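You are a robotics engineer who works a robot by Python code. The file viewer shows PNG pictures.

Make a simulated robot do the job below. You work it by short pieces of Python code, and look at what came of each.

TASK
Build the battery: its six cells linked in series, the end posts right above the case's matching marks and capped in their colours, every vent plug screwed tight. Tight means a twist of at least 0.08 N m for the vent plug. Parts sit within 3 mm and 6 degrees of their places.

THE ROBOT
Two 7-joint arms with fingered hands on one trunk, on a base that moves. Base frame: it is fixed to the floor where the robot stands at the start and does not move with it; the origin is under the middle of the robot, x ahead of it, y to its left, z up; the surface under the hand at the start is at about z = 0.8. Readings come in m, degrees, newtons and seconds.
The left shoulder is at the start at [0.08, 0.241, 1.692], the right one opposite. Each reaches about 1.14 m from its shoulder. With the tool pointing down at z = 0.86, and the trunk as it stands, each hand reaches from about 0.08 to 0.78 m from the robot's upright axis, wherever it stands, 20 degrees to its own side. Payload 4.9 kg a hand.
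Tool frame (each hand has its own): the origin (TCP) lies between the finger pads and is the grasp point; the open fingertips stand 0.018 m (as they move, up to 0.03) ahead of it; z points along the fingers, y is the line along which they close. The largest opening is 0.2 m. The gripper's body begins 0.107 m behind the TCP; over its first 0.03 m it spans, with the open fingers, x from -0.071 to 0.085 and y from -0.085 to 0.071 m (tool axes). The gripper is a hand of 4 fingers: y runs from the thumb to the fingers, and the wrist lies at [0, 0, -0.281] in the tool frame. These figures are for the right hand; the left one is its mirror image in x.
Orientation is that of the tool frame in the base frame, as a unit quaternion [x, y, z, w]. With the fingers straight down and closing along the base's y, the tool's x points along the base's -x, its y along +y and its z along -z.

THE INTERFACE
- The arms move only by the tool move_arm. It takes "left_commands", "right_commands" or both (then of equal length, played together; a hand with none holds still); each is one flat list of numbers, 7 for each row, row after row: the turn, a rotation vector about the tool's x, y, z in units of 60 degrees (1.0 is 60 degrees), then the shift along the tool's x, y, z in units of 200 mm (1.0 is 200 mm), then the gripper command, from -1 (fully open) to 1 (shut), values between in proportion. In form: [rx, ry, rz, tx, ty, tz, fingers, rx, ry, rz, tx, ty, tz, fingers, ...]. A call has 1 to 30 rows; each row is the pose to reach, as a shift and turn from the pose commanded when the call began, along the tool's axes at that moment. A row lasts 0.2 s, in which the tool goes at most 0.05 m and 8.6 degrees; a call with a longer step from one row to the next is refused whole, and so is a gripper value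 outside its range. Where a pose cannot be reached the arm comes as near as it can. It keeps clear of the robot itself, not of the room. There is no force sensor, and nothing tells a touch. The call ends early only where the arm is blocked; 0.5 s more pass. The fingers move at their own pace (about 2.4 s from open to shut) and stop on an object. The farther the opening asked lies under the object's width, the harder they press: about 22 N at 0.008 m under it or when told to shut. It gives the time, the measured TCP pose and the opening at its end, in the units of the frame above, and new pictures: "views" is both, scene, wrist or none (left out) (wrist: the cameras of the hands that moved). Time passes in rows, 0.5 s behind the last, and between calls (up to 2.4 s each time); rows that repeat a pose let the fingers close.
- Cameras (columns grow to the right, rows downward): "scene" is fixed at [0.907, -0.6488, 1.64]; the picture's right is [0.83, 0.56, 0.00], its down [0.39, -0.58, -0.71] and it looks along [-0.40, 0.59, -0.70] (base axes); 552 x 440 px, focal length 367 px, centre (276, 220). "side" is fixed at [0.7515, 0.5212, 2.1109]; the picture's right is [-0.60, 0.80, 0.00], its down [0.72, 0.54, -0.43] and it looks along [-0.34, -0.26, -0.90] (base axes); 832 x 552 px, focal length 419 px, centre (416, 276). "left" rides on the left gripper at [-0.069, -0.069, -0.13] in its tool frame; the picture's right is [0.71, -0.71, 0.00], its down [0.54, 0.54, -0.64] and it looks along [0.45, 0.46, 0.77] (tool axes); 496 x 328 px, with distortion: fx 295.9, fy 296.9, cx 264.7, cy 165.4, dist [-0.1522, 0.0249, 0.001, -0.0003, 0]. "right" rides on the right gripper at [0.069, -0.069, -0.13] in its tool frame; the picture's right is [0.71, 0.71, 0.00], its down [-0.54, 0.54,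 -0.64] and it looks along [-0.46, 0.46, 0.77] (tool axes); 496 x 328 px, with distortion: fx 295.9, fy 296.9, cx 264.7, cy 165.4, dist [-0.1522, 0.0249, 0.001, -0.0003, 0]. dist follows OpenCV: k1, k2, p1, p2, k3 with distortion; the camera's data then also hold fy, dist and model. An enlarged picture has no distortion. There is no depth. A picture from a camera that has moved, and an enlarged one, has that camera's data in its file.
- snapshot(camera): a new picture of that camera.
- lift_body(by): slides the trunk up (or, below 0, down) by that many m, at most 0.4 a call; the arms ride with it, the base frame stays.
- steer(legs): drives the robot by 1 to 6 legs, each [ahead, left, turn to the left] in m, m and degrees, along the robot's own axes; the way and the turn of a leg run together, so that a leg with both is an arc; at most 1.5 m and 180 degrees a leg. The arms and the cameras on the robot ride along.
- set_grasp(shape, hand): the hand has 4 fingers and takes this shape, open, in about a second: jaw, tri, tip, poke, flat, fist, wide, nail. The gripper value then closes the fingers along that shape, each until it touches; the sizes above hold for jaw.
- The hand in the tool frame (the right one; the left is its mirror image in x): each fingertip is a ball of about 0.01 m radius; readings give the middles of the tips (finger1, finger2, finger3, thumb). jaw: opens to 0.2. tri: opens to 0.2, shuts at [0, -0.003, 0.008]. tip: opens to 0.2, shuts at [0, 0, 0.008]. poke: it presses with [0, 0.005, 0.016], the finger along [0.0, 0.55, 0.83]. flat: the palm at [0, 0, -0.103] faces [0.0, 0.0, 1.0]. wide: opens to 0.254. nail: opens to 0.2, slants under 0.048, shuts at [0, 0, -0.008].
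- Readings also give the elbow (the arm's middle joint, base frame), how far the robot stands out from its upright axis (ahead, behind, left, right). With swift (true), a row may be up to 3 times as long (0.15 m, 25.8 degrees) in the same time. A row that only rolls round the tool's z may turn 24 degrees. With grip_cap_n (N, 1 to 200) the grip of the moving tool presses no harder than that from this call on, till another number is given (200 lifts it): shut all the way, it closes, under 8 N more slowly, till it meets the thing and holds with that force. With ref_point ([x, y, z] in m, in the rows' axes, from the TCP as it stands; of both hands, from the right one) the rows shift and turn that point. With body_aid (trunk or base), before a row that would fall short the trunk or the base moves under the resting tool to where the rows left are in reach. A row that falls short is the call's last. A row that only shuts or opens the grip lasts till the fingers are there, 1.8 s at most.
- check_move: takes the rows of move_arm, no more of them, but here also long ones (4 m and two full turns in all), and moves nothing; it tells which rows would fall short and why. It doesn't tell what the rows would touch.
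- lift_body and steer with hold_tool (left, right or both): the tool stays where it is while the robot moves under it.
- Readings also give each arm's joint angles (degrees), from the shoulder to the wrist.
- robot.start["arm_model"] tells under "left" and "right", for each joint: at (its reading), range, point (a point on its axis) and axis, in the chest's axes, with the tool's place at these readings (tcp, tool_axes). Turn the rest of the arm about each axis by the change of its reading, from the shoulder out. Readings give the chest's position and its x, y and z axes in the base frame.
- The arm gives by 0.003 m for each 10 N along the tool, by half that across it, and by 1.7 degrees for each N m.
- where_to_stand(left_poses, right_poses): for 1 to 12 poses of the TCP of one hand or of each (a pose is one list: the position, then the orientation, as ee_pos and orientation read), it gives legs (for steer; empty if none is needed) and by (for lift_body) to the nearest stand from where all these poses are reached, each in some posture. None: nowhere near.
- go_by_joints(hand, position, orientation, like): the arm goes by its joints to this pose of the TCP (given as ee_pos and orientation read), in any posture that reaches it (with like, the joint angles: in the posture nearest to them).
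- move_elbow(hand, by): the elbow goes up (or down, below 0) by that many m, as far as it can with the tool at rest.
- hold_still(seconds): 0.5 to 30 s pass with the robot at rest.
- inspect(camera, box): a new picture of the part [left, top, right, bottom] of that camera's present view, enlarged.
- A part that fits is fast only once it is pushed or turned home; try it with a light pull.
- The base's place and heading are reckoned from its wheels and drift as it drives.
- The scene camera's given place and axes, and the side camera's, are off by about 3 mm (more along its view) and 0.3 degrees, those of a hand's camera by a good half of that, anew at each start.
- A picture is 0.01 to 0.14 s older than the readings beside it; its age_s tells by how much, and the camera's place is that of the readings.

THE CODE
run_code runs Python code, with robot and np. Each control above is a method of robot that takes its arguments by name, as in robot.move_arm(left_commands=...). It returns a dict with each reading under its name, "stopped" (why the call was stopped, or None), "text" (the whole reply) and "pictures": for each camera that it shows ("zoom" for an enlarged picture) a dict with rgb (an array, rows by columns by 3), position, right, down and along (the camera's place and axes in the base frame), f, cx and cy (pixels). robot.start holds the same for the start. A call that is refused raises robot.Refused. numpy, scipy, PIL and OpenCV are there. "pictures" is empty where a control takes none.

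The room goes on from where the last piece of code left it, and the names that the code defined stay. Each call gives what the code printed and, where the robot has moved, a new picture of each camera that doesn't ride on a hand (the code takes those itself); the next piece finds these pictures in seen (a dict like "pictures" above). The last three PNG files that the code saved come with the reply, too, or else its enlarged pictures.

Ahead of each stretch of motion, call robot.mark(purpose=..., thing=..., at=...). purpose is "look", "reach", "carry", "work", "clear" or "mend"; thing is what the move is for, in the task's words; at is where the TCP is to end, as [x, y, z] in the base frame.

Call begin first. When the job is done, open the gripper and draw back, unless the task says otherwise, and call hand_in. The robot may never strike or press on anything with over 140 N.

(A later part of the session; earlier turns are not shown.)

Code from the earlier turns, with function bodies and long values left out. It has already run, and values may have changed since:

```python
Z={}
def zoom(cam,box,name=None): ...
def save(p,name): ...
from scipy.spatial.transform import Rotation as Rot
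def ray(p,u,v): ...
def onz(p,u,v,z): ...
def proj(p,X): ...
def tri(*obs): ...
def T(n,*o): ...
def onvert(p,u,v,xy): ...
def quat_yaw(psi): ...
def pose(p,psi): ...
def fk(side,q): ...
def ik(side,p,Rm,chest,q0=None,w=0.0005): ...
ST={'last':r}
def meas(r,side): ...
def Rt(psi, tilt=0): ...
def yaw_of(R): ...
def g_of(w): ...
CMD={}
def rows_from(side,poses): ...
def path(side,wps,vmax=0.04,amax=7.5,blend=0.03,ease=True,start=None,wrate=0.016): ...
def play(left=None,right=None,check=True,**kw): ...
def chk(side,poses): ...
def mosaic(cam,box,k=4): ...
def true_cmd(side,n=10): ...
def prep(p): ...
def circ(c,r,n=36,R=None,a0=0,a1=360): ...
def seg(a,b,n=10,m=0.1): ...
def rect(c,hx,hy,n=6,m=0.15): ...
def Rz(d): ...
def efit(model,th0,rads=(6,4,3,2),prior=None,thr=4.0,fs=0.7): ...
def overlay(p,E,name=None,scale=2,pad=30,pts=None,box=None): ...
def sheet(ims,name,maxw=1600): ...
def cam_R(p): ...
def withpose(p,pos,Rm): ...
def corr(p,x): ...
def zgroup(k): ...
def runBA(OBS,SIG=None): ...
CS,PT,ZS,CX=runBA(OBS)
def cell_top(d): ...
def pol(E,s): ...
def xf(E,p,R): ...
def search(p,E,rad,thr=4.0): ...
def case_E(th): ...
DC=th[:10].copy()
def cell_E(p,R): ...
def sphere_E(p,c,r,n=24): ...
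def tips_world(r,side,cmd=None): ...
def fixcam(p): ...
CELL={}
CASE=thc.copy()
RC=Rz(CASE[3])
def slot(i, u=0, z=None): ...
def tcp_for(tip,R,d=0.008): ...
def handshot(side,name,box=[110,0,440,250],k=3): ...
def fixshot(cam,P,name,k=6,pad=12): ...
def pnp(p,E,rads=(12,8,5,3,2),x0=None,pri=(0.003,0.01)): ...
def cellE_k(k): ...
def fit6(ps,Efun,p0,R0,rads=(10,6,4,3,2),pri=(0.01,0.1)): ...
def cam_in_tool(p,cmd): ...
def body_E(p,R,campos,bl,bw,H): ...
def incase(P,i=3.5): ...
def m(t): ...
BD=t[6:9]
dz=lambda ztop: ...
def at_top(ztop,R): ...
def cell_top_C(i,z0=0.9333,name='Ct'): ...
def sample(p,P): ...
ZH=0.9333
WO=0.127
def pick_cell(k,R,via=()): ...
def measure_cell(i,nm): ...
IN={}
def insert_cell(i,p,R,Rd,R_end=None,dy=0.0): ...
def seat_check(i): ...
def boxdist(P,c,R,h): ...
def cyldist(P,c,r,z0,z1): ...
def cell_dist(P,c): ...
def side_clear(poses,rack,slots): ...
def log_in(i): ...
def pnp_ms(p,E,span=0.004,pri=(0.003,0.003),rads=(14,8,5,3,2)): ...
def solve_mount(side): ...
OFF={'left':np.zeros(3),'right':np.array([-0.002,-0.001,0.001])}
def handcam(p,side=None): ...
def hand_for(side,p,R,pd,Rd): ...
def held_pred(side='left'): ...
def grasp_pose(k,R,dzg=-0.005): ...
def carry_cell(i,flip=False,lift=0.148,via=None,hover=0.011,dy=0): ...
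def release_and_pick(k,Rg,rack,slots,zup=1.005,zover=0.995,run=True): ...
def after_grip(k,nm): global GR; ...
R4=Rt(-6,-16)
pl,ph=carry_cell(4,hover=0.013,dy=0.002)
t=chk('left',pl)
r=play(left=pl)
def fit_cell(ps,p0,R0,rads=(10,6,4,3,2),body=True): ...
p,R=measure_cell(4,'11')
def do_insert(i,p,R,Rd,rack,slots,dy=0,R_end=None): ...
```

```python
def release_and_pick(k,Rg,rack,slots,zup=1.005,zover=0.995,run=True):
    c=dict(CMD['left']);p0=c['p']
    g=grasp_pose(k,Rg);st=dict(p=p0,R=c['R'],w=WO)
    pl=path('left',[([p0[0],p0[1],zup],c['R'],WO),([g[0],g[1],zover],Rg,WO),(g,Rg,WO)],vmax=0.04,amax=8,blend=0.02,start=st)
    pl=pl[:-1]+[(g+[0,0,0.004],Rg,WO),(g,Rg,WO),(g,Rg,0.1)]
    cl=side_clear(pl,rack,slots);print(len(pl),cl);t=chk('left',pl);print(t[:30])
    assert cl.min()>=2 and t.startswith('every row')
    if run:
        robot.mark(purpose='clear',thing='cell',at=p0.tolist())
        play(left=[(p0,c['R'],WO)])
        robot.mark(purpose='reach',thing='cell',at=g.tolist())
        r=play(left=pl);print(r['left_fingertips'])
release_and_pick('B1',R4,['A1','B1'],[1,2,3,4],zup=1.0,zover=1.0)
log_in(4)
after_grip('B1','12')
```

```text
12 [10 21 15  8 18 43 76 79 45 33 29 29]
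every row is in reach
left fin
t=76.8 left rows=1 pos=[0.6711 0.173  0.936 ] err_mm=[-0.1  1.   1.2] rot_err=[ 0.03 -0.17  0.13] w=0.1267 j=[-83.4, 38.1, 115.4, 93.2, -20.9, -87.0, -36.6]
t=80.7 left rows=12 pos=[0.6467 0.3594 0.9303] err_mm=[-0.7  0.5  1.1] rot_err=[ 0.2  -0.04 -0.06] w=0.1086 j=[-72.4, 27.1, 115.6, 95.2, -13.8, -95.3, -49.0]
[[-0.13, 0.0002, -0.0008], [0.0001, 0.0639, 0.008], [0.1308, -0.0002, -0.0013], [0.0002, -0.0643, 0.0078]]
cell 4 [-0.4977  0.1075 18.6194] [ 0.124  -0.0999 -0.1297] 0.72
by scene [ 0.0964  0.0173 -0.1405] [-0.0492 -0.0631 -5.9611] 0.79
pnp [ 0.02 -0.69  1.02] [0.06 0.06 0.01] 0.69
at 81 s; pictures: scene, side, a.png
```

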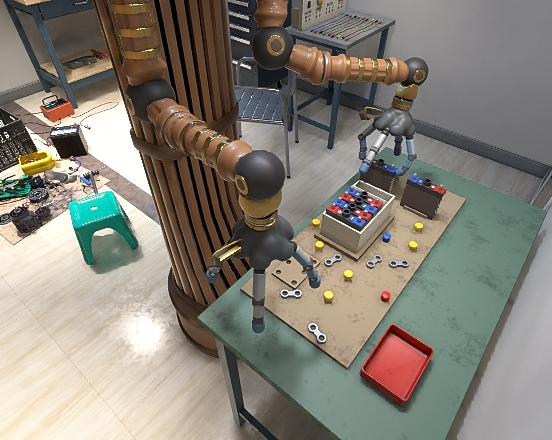

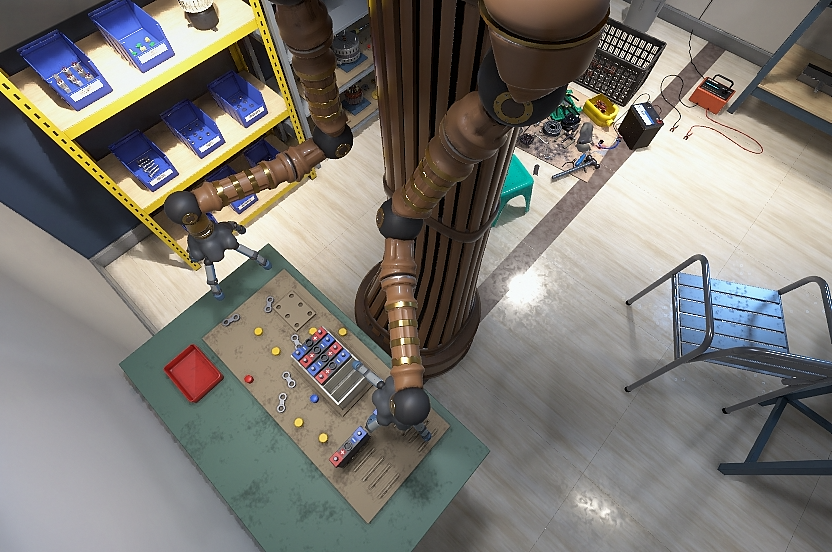

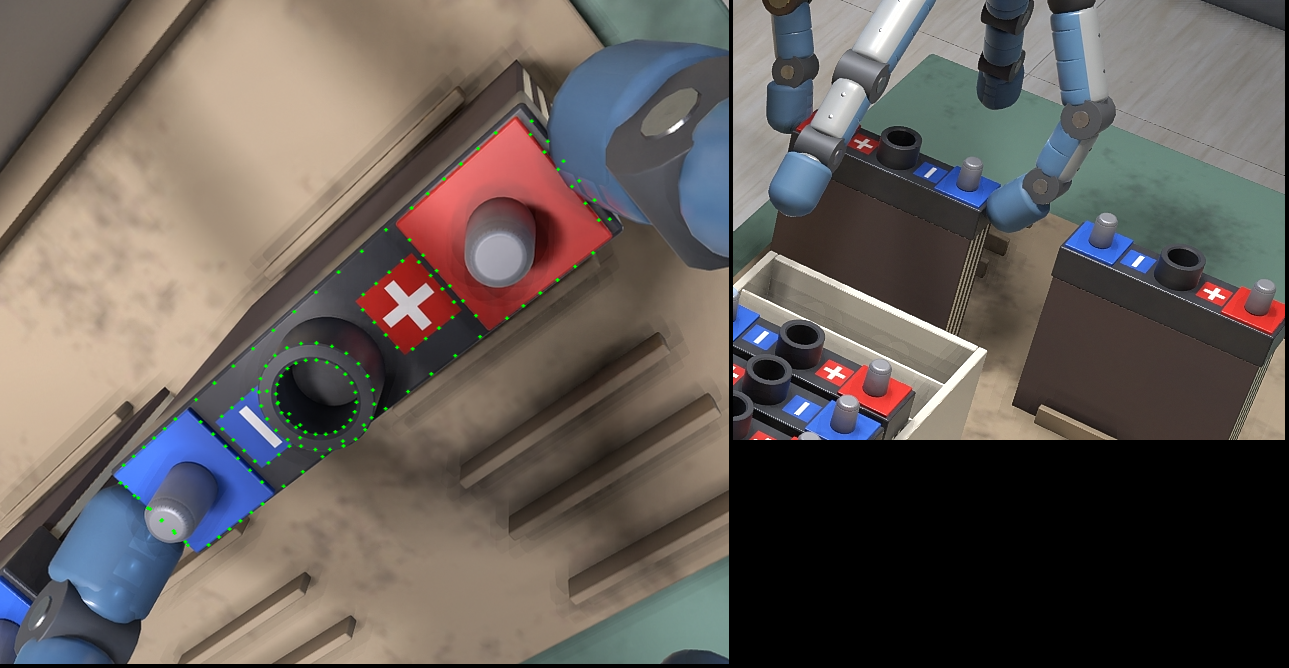

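```python
pl,ph=carry_cell(5,hover=0.013,dy=0.0005,lift=0.135)
t=chk('left',pl);print(len(pl),t[:30]);assert t.startswith('every row')
robot.mark(purpose='carry',thing='cell',at=(ph+[0,0,ZH-CASE[2]-BD[2]-0.013]).tolist())
r=play(left=pl);print(r['left_fingertips'])
p,R=measure_cell(5,'13')
```

```text
10 every row is in reach
left fin
t=83.3 left rows=10 pos=[0.6763 0.2058 1.0417] err_mm=[-0.   1.4  1. ] rot_err=[ 0.27 -0.13 -0.03] w=0.1083 j=[-83.5, 39.0, 110.4, 107.7, -23.5, -101.2, -37.7]
[[-0.1164, 0.0004, 0.006], [0.0002, 0.0653, 0.0071], [0.1143, 0.0007, 0.0055], [0.0001, -0.0628, 0.0077]]
pnp [ 0.03  0.46 -0.08] [ 0.33 -0.03 -0.14] 0.45
vs pred [ 0.8487  1.5655 -1.8528] [ 0.4937 -0.0668 -0.0741] 0.47
top in slot [  0.6811   2.1454 122.2764] bottom [ 0.7109  3.1112 11.1514] [ 0.498  -0.0147 -0.0742]
at 83 s; pictures: scene, side, a.png
```

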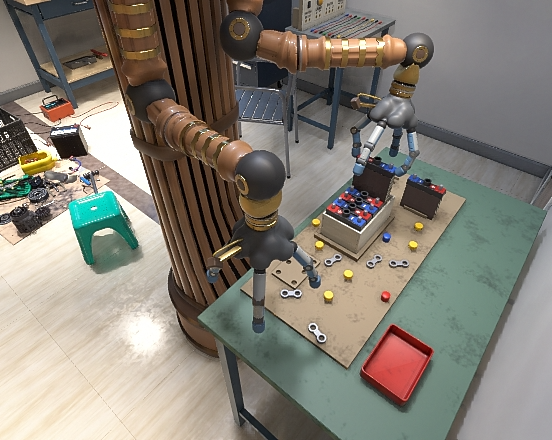

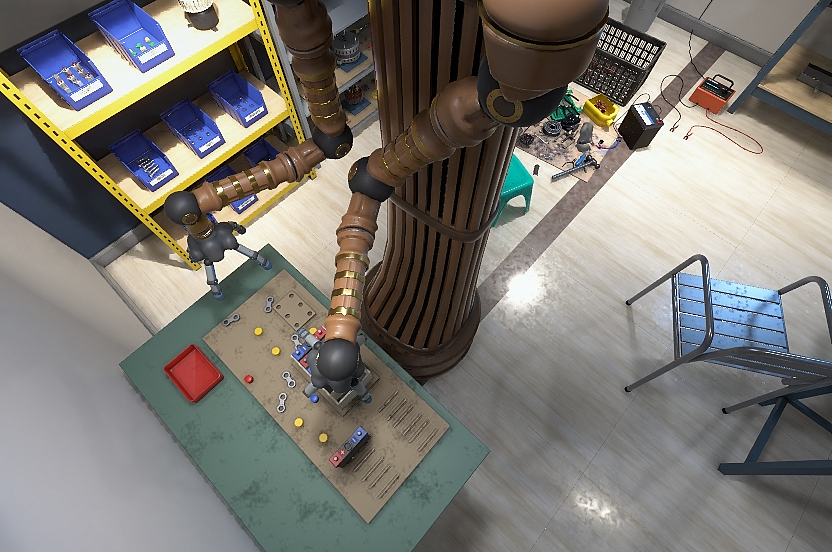

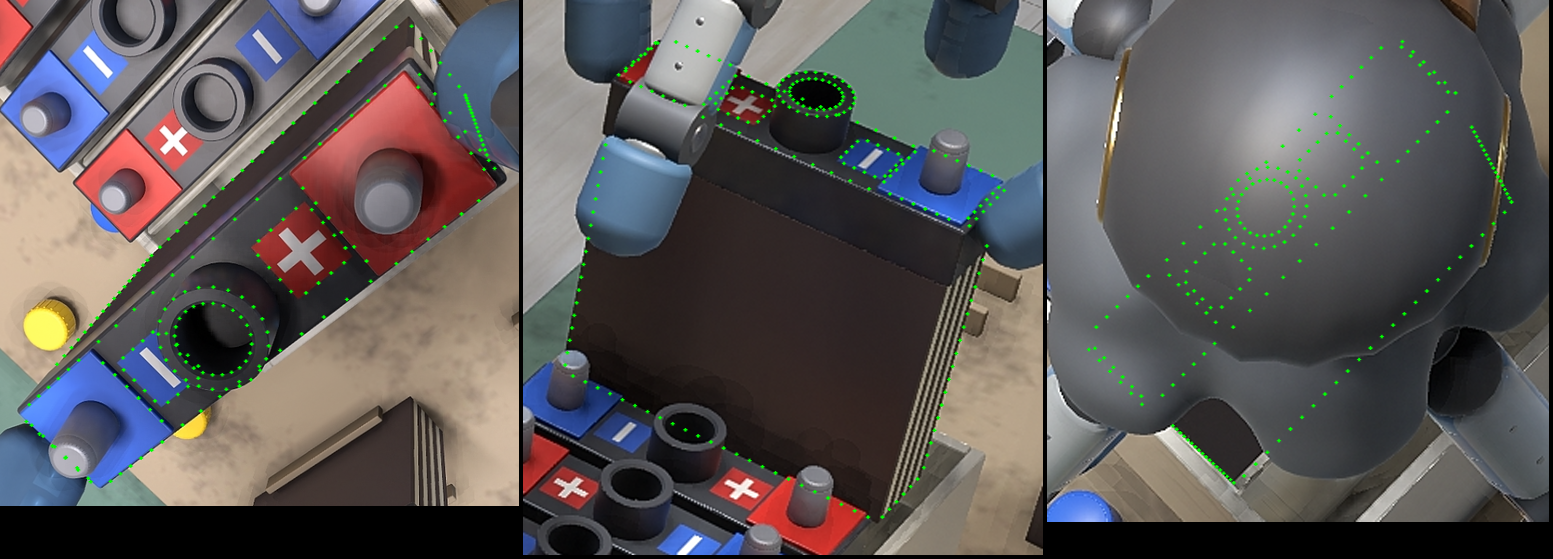

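```python
z=do_insert(5,p,R,RC,['A1'],[1,2,3,4])
assert abs(z-ZH)<0.0025
release_and_pick('A1',R4,['A1'],[1,2,3,4,5],zup=0.995,zover=1.0)
log_in(5)
after_grip('A1','14')
```

```text
[79 75 70 60 48 26 12  4] every row is in reach
left fin
t=84.4 left rows=3 pos=[0.6743 0.2036 1.023 ] err_mm=[-1.1  1.2  0.3] rot_err=[ 0.05  0.07 -0.22] w=0.1083 j=[-83.4, 38.5, 111.5, 105.4, -22.3, -99.4, -37.7]
t=85.8 left rows=5 pos=[0.6749 0.2032 0.9387] err_mm=[-0.5  0.8  3.5] rot_err=[ 0.05 -0.08 -0.11] w=0.1083 j=[-82.1, 35.2, 114.0, 93.6, -18.9, -89.1, -37.1]
top z 0.9328 u -0.3 0.64
12 [20 49 38 21 28 54 79 87 65 59 56 56]
every row is in reach
left fin
t=87.1 left rows=1 pos=[0.6747 0.2025 0.9351] err_mm=[-0.7  0.1 -0.1] rot_err=[-0.03  0.01 -0.12] w=0.1322 j=[-81.9, 35.2, 113.8, 93.2, -19.0, -89.0, -37.0]
t=91.8 left rows=12 pos=[0.8069 0.3414 0.9291] err_mm=[ 0.6 -0.7 -0. ] rot_err=[-0.05 -0.13 -0.2 ] w=0.109 j=[-39.5, 35.2, 86.1, 71.0, -24.3, -87.6, -43.9]
[[-0.125, -0.0009, 0.0028], [0.001, 0.0638, 0.0083], [0.1209, 0.0004, 0.0039], [0.0, -0.0641, 0.0076]]
cell 5 [-0.12   -0.2067 18.6707] [ 0.2094 -0.1306 -0.0095] 0.64
by scene [ 0.5722  0.0177 -0.2443] [-0.0337 -0.0747 -6.1385] 0.66
pnp [ 0.47 -0.61  0.59] [ 0.05  0.14 -0.35] 0.65
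at 92 s; pictures: scene, side, a.png
```

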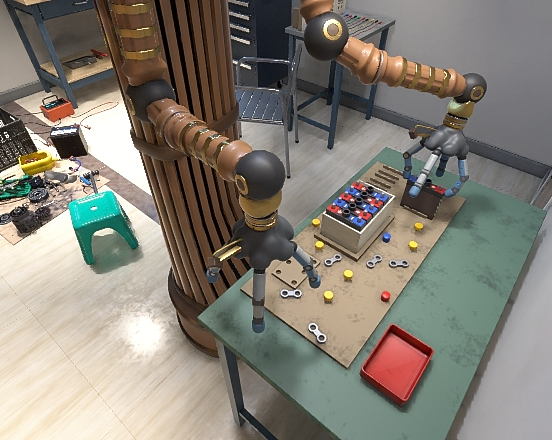

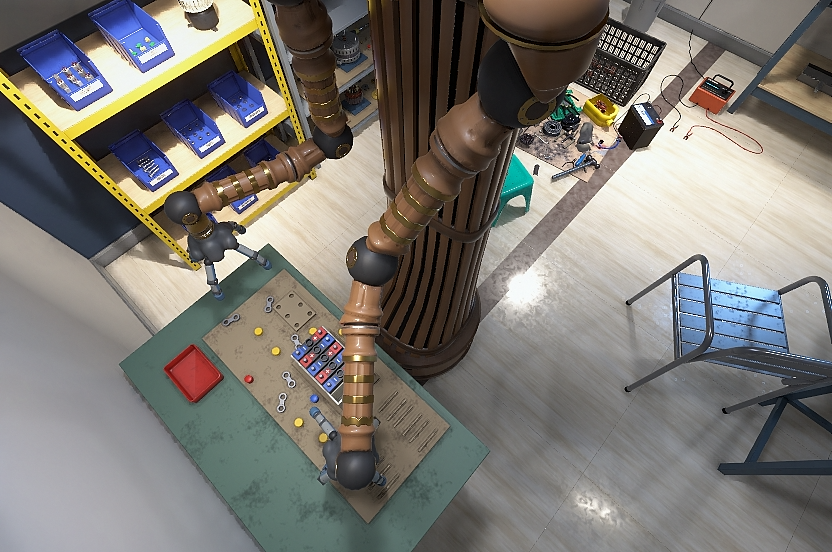

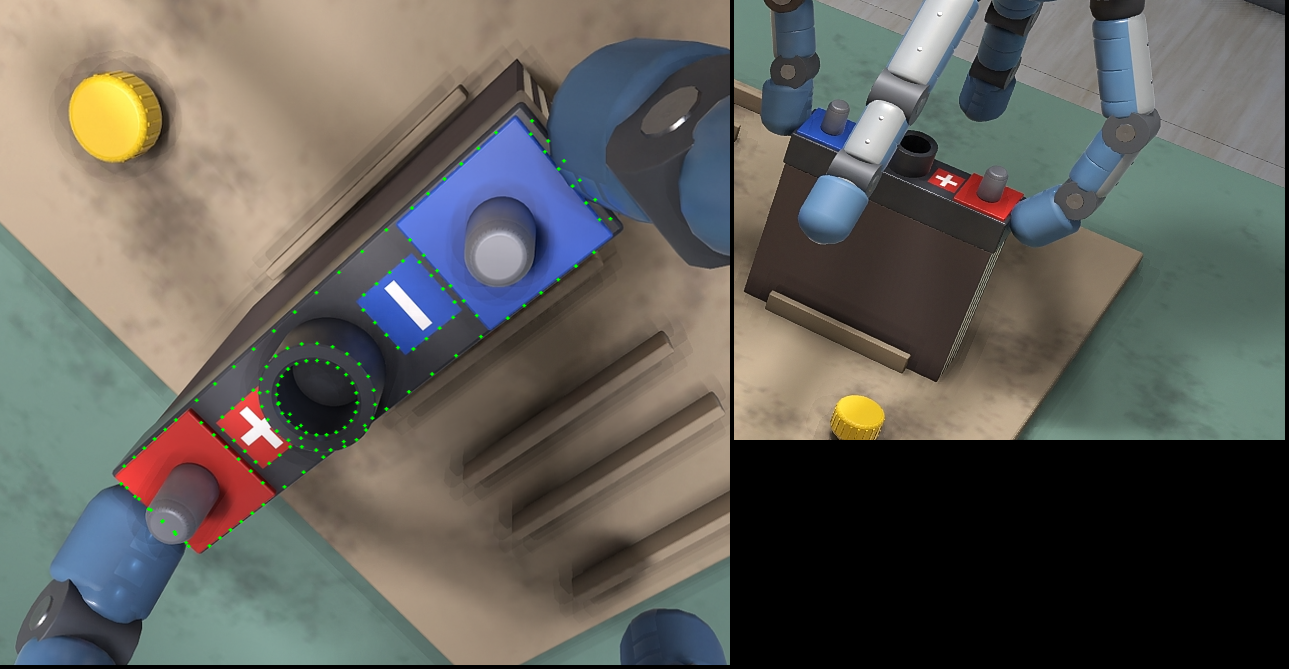

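```python
pl,ph=carry_cell(6,hover=0.013,dy=-0.001,lift=0.135)
t=chk('left',pl);print(len(pl),t[:30]);assert t.startswith('every row')
robot.mark(purpose='carry',thing='cell',at=(ph+[0,0,ZH-CASE[2]-BD[2]-0.013]).tolist())
r=play(left=pl);print(r['left_fingertips'])
p,R=measure_cell(6,'15')
```

```text
10 every row is in reach
left fin
t=94.8 left rows=10 pos=[0.679  0.2344 1.0425] err_mm=[-0.1 -1.2  1.7] rot_err=[-0.04 -0.1  -0.15] w=0.1087 j=[-81.0, 36.5, 109.5, 107.8, -21.7, -103.4, -39.1]
[[-0.1245, -0.0005, 0.0031], [0.0015, 0.0658, 0.0075], [0.1157, 0.0007, 0.006], [-0.0001, -0.0635, 0.0079]]
pnp [ 0.28 -0.61  0.47] [ 0.11  0.08 -0.3 ] 0.39
vs pred [ 0.2235 -0.1563 -0.4487] [0.2297 0.2    0.2776] 0.44
top in slot [  0.2385  -1.1321 123.6805] bottom [-0.1946 -0.7306 12.5528] [0.2081 0.2223 0.278 ]
at 95 s; pictures: scene, side, a.png
```

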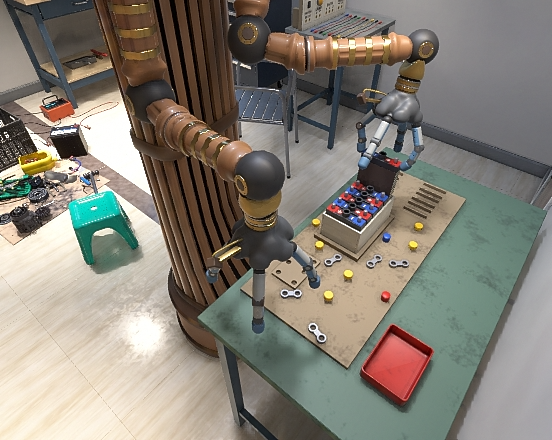

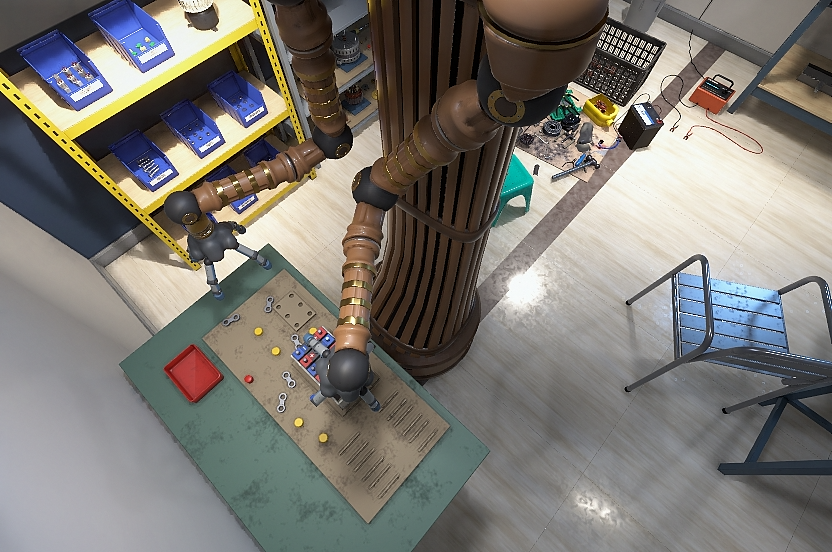

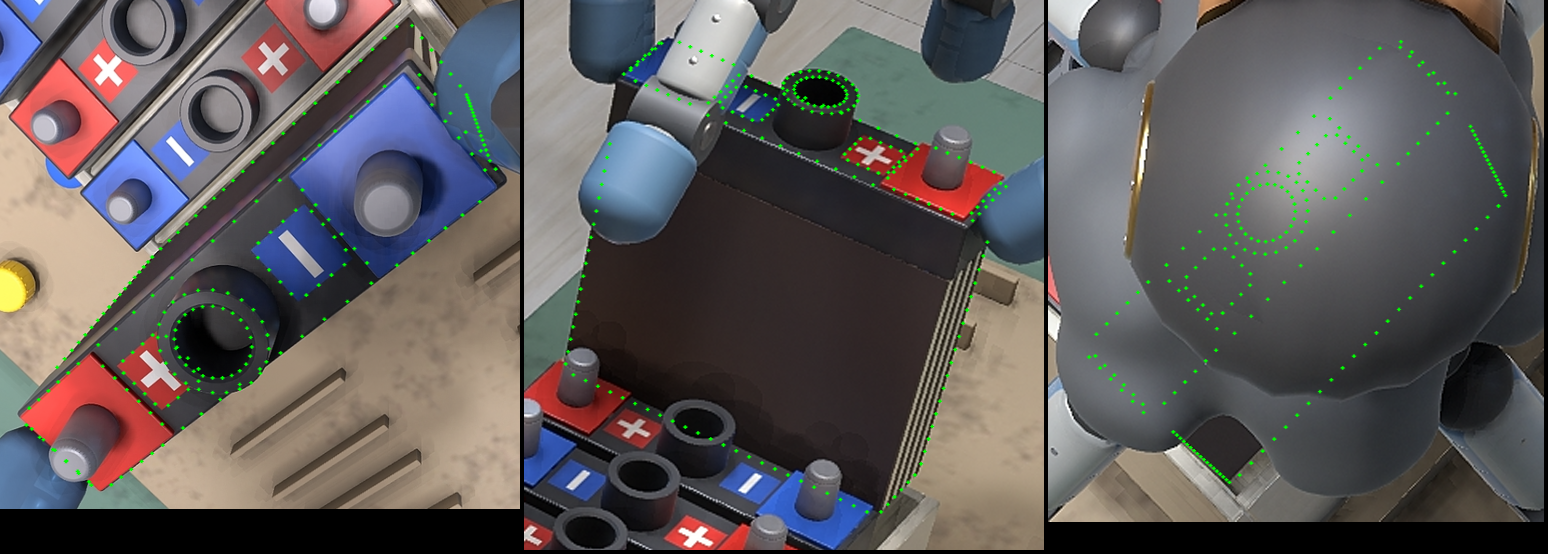

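```python
z=do_insert(6,p,R,RC,[],[1,2,3,4,5],dy=-0.0005)
assert abs(z-ZH)<0.0025
c=dict(CMD['left']);park=np.array([0.74,0.50,1.0])
robot.mark(purpose='clear',thing='cell',at=park.tolist())
play(left=[(c['p'],c['R'],WO)])
pl=path('left',[([c['p'][0],c['p'][1],0.995],c['R'],WO),(park,Rt(-6,0),WO)],vmax=0.04,blend=0.02)
print(side_clear(pl,[],[1,2,3,4,5,6]))
r=play(left=pl);print(r['left_elbow'])
```

```text
[106 100  91  74  46  24  10   2] every row is in reach
left fin
t=95.9 left rows=3 pos=[0.6788 0.2353 1.0237] err_mm=[-0.1 -1.   0.9] rot_err=[-0.15 -0.05  0.06] w=0.1087 j=[-81.1, 36.0, 110.7, 105.7, -20.5, -101.3, -39.3]
t=97.4 left rows=5 pos=[0.6782 0.2359 0.9363] err_mm=[-0.7 -0.4  2.4] rot_err=[-0.14  0.11  0.04] w=0.1087 j=[-79.3, 33.4, 113.1, 93.5, -17.8, -90.5, -39.1]
top z 0.9329 u 0.1 0.59
t=99.5 left rows=1 pos=[0.6787 0.2357 0.9346] err_mm=[-0.2 -0.6  0.7] rot_err=[-0.14  0.11  0.04] w=0.1269 j=[-78.9, 33.2, 112.8, 93.0, -17.7, -90.3, -39.1]
[ 19  54  61  57  53  53  68  87 112 125]
t=102.6 left rows=10 pos=[0.7397 0.5003 1.    ] err_mm=[-0.3  0.3  0. ] rot_err=[-0.25 -0.07 -0.16] w=0.1269 j=[-44.4, 25.4, 85.7, 92.5, -25.1, -94.1, -48.7]
[0.4171, 0.2341, 1.2897]
at 103 s; pictures: scene, side, 439_zoom.png
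```

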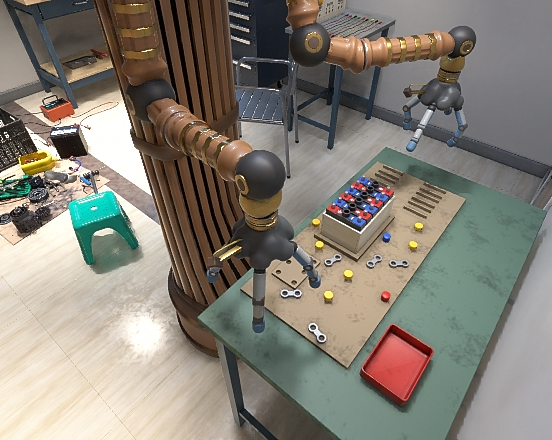

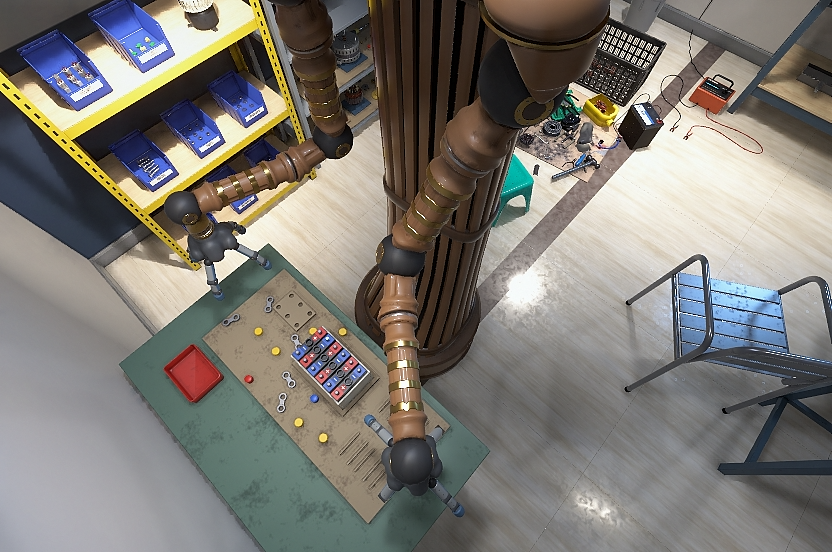

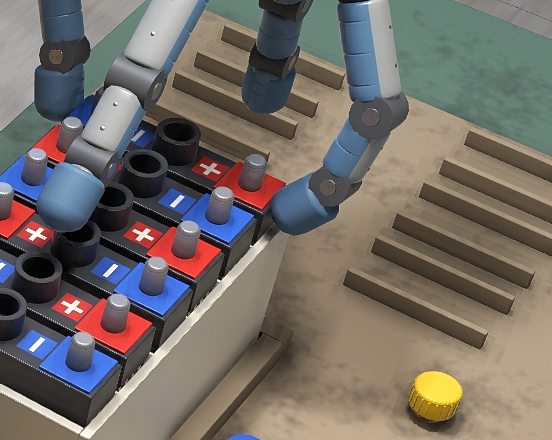

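```python
Cb=fixshot('scene',[slot(1,-0.07,0.96),slot(1,0.07,0.9),slot(6,-0.07,0.96),slot(6,0.07,0.9)],'Cb');Sb_=fixshot('side',[slot(1,-0.07,0.93),slot(1,0.07,0.93),slot(6,-0.07,0.93),slot(6,0.07,0.93)],'Sb')
for i in range(1,7):
    p,R,inl=fit6([Cb,Sb_],cell_E,slot(i,0,ZH),RC,rads=(5,3,2),pri=(0.003,0.01));IN[i]=(p,R);print('cell',i,incase(p,i)*1000,(RC.inv()*R).as_euler('xyz',degrees=True),round(inl,2))
sheet([Cb['rgb'],Sb_['rgb']],'a.png',1900)
def link_top(d):
    hs,ro,ri,ww=d[:4]
    return np.vstack([pol(circ([hs,0,0],ro,28,None,-140,140),-1),pol(circ([-hs,0,0],ro,28,None,40,320),-1),pol(circ([hs,0,0],ri,24),1),pol(circ([-hs,0,0],ri,24),1),
       pol(seg([-0.006,-ww,d[4]],[0.006,-ww,d[4]],6,0),-1),pol(seg([0.006,ww,d[4]],[-0.006,ww,d[4]],6,0),-1)])
LK={}
for k in['L1','L2','L3','L4','L5']:
    a,b=PT[k+'a'],PT[k+'b'];LK[k]=np.r_[(a+b)/2,np.degrees(np.arctan2(*(b-a)[1::-1]))]
R1c=corr(CS['R1'],np.zeros(6))
def m(t):
    return [(c,xf(link_top(t[:5]),[t[6+3*i],t[7+3*i],t[5]],Rz(t[8+3*i]))) for i,k in enumerate(LK) for c in[CS['S'],CS['C']]]
t,inl,med=efit(m,np.r_[0.0165,0.011,0.0068,0.0065,0,0.8245,np.concatenate([LK[k][[0,1,3]] for k in LK])],rads=(4,3,2,2));print(t[:6],inl)
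DL=t[:5].copy()
for i,k in enumerate(LK):LK[k]=np.array([t[6+3*i],t[7+3*i],t[5],t[8+3*i]]);print(k,LK[k])
sheet([overlay(c,E,scale=4,pad=12) for c,E in m(t)[:4]]+[overlay(Z['L4'],circ([0.674,-0.006,0.82],0.001,2),scale=2,box=[130,0,340,230])],'b.png',1700)
```

```text
cell 1 [-0.084   0.0818 18.7874] [-0.0102 -0.1177  0.026 ] 0.76
cell 2 [-0.6566 -0.522  18.7708] [ 0.0558 -0.1383  0.0127] 0.74
cell 3 [ 0.3016  0.1636 18.7867] [ 0.2207 -0.0488  0.1317] 0.78
cell 4 [-0.6876 -0.01   18.7935] [ 0.2438 -0.1288 -0.0209] 0.71
cell 5 [-0.2531 -0.1884 18.773 ] [ 0.4021 -0.1757 -0.0253] 0.73
cell 6 [ 0.227  -0.6013 18.7309] [ 0.1978 -0.1528 -0.0905] 0.71
[ 0.0164  0.0112  0.0077  0.0066 -0.0007  0.8253] 0.9810344827586207
L1 [ 0.7734  0.0551  0.8253 75.2601]
L2 [ 0.8349  0.0862  0.8253 35.6929]
L3 [ 0.6741 -0.0067  0.8253 66.2569]
L4 [  0.7472  -0.2298   0.8253 157.7055]
L5 [ 0.6349 -0.1696  0.8253 33.5974]
at 103 s; pictures: a.png, b.png
```

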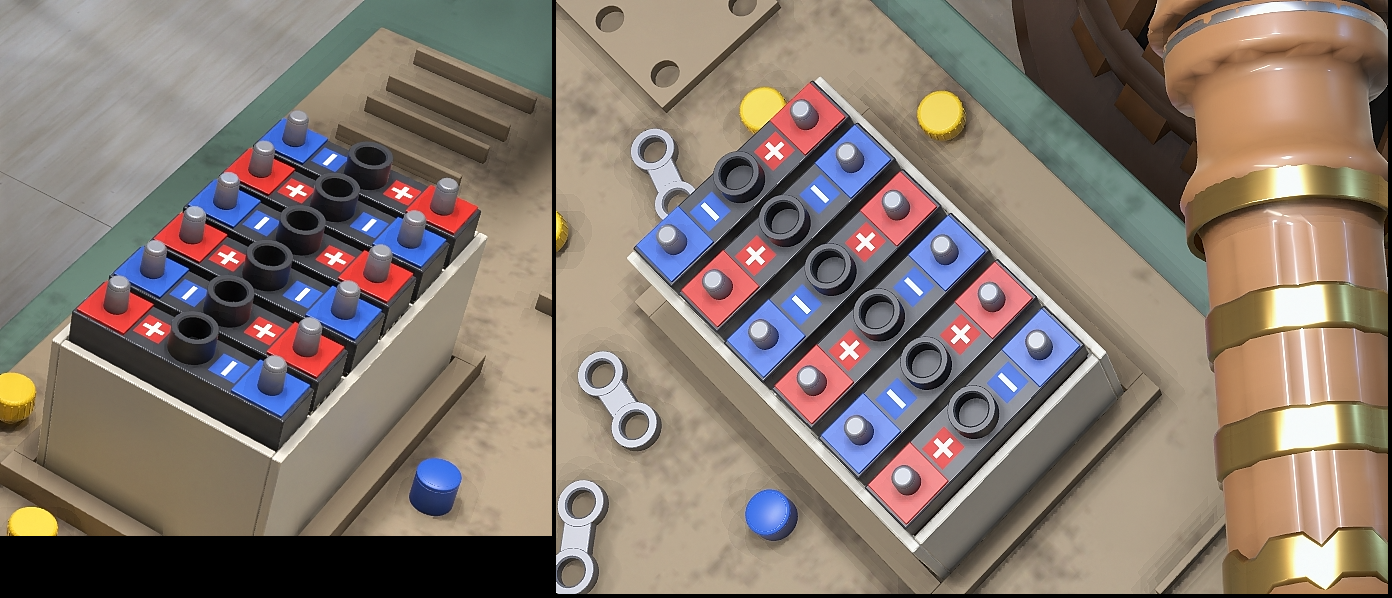

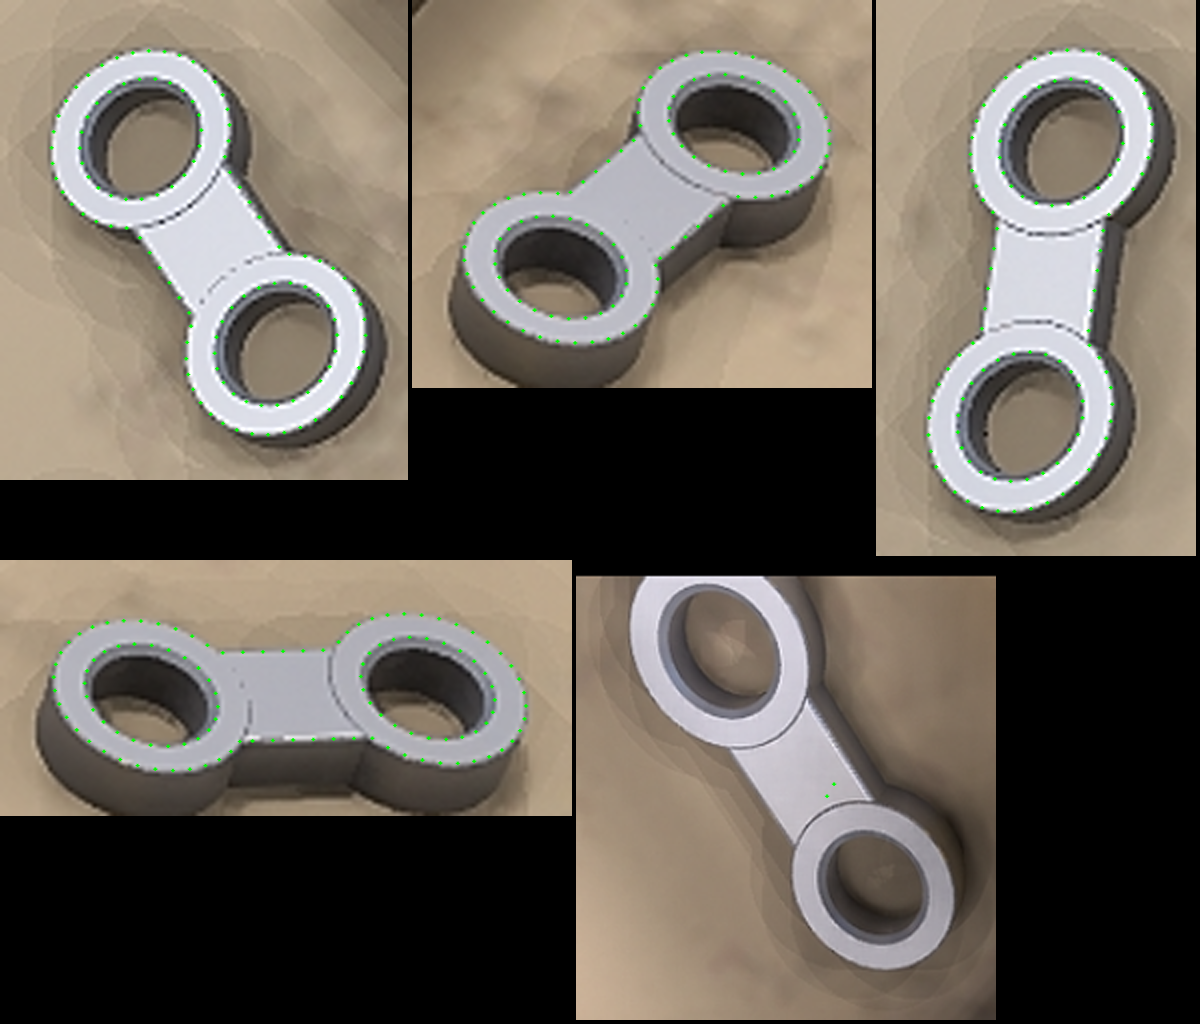

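```python
def cyl_E(c,R,campos,r,h,rt=None,n=16,top=True,bottom=True):
    """silhouette of a cylinder; c = centre of its top, h = height, rt = rounding of the top edge"""
    v=R.inv().apply(np.array(campos)-np.array(c));a=np.degrees(np.arctan2(v[1],v[0]));d=np.hypot(v[0],v[1]);al=np.degrees(np.arccos(min(r/d,1)));E=[]
    rt=rt or 0
    if top:E.append(circ([0,0,-rt*0.3],r-rt*0.3,n,None,a+al+8,a+360-al-8))
    if bottom:E.append(circ([0,0,-h],r,n,None,a-al+8,a+al-8))
    for s in(-1,1):
        q=np.array([np.cos(np.radians(a+s*al)),np.sin(np.radians(a+s*al)),0])*r
        E.append(seg(q+[0,0,-rt],q+[0,0,-h],5,0.1))
    return xf(np.vstack(E),c,R)
I3=Rz(0)
PL={k:PT[k].copy() for k in['P1','P2','P3','P4','P5','P6']}
def m(t):
    return [(c,cyl_E([t[3+2*i],t[4+2*i],t[2]],I3,c['position'],t[0],t[1],0.0015)) for i,k in enumerate(PL) for c in[CS['S'],CS['C']]]
t,inl,med=efit(m,np.r_[0.013,0.012,0.8342,np.concatenate([PL[k][:2] for k in PL])],rads=(5,4,3,2),thr=8);print('plug r,h,top',t[:3],inl)
DP=t[:3].copy()
for i,k in enumerate(PL):PL[k]=np.array([t[3+2*i],t[4+2*i],t[2]]);print(k,PL[k])
ims=[overlay(c,E,scale=4,pad=18) for c,E in m(t)[:6]]
CP={'red':onz(CS['S'],293,803,0.833),'blue':onz(CS['S'],687,921,0.833)}
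def m(t):
    return [(c,cyl_E([t[3+2*i],t[4+2*i],t[2]],I3,c['position'],t[0],t[1],0.002)) for i,k in enumerate(CP) for c in[CS['S'],CS['C']]]
t,inl,med=efit(m,np.r_[0.012,0.017,0.833,np.concatenate([CP[k][:2] for k in CP])],rads=(6,4,3,2),thr=8);print('cap r,h,top',t[:3],inl)
DK=t[:3].copy()
for i,k in enumerate(CP):CP[k]=np.array([t[3+2*i],t[4+2*i],t[2]]);print(k,CP[k])
ims+=[overlay(c,E,scale=4,pad=18) for c,E in m(t)]
def m(t):
    o=[]
    for c in[Z['L1c'],Z['L2c']]:
        for k in['A1','A2']:
            for s in(-1,1):
                R=Rz(CELL[k][3]);o.append((c,cyl_E(CELL[k][:3]+R.apply([s*t[2],0,t[1]]),R,c['position'],t[0],t[1]-0.0013,0.0015)))
    return o
t,inl,med=efit(m,[0.005,0.018,0.042],rads=(8,5,3,2));print('post r, top, offset',t,inl);DPO=t.copy()
ims+=[overlay(c,E,scale=2,pad=18) for c,E in m(t)[2:4]]
ims+=[overlay(CS['R2'],cyl_E(PL['P3'],I3,CS['R2']['position'],*DP[:2]),scale=5,pad=25)]
sheet(ims,'a.png',1700)
```

```text
plug r,h,top [0.0119 0.0132 0.8366] 0.9107142857142857
P1 [ 0.7215 -0.1258  0.8366]
P2 [ 0.7342 -0.0355  0.8366]
P3 [0.8453 0.1673 0.8366]
P4 [0.8339 0.2526 0.8366]
P5 [0.5625 0.0901 0.8366]
P6 [0.6172 0.0135 0.8366]
cap r,h,top [0.011  0.0203 0.8364] 0.9523809523809523
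red [ 0.8454 -0.042   0.8364]
blue [0.7688 0.1567 0.8364]
post r, top, offset [0.0057 0.0166 0.042 ] 0.7053571428571429
at 103 s; pictures: a.png
```

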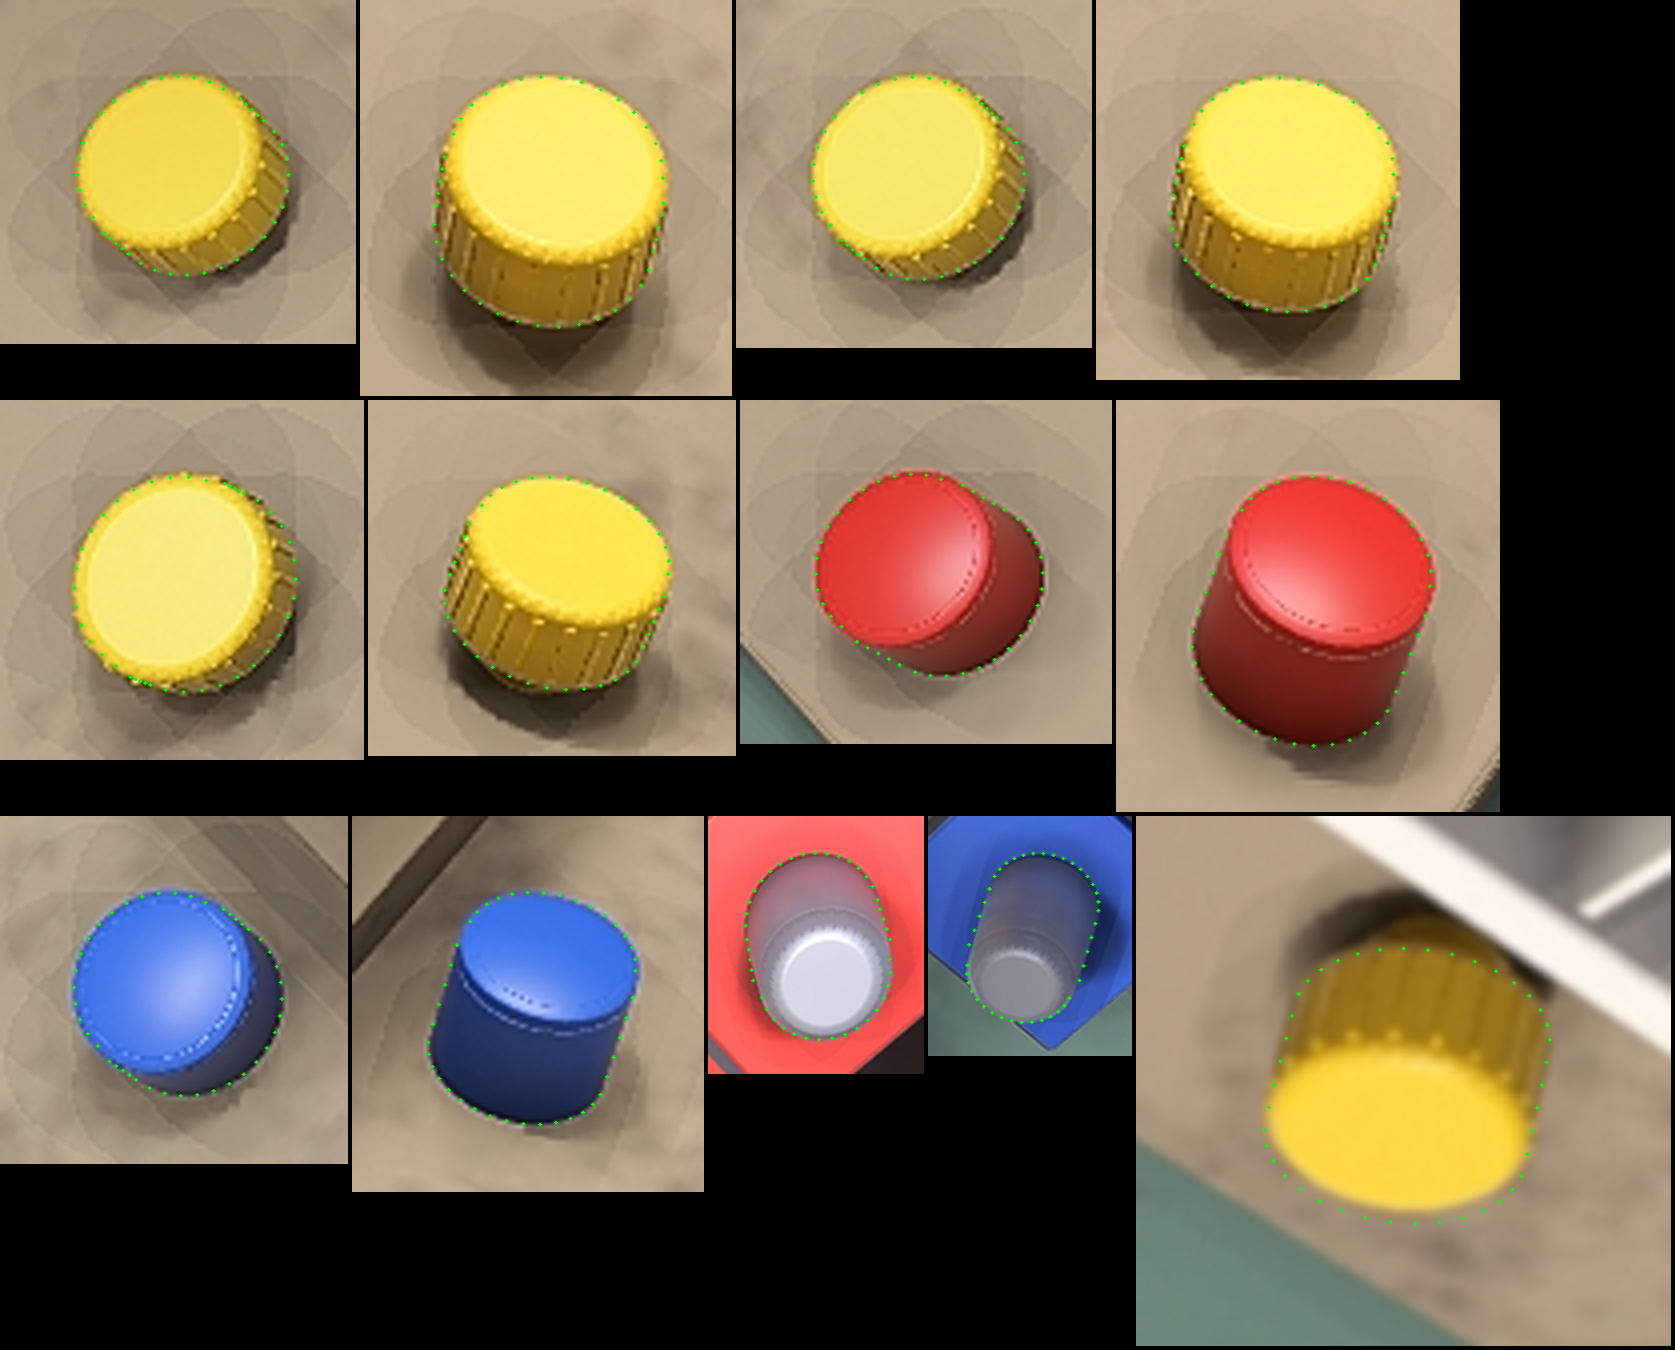

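```python
robot.mark(purpose='reach',thing='link',at=[0.637,-0.168,0.87])
r=robot.set_grasp(shape='nail',hand='right');ST['last']=r;print(r['right_fingertips'],r['right_grip_width'])
CMD['right']['w']=0.2
k='L5';Rk=Rt(LK[k][3]+90)
hv=np.array([LK[k][0],LK[k][1],0.885])-OFF['right']
pl=path('right',[(hv,Rk,0.026)],vmax=0.03,wrate=0.018)
print(len(pl),chk('right',pl))
r=play(right=pl);print(r['right_fingertips'],r['right_grip_width'])
save(handshot('right','R3',box=[110,0,440,280]),'a.png')
save(fixshot('scene',[hv+[-0.14,-0.1,0.05],hv+[0.14,0.1,0.1],hv+[0,0,-0.08]],'C20'),'b.png')
```

```text
[[0.1436, 0.001, -0.011], [0.0004, 0.1096, 0.0088], [-0.1427, 0.0003, -0.0113], [0.0, -0.1101, 0.008]] 0.1999
12 every row is in reach
right fingertips at the last pose, as now bent (base frame): [[0.518, -0.248, 0.896], [0.576, -0.078, 0.876], [0.756, -0.089, 0.895], [0.698, -0.26, 0.876]]
t=106.4 right rows=12 pos=[ 0.6368 -0.1687  0.8841] err_mm=[-0.1 -0.1  0.1] rot_err=[-0.17  0.55  0.23] w=0.0452 j=[-3.0, -7.9, 5.9, 92.8, 0.7, -85.2, -127.0]
[[0.1428, 0.0, -0.0102], [0.0001, 0.0263, -0.0069], [-0.1442, 0.0002, -0.0111], [0.0001, -0.0368, -0.0024]] 0.0452
at 107 s; pictures: scene, side, a.png, b.png
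```

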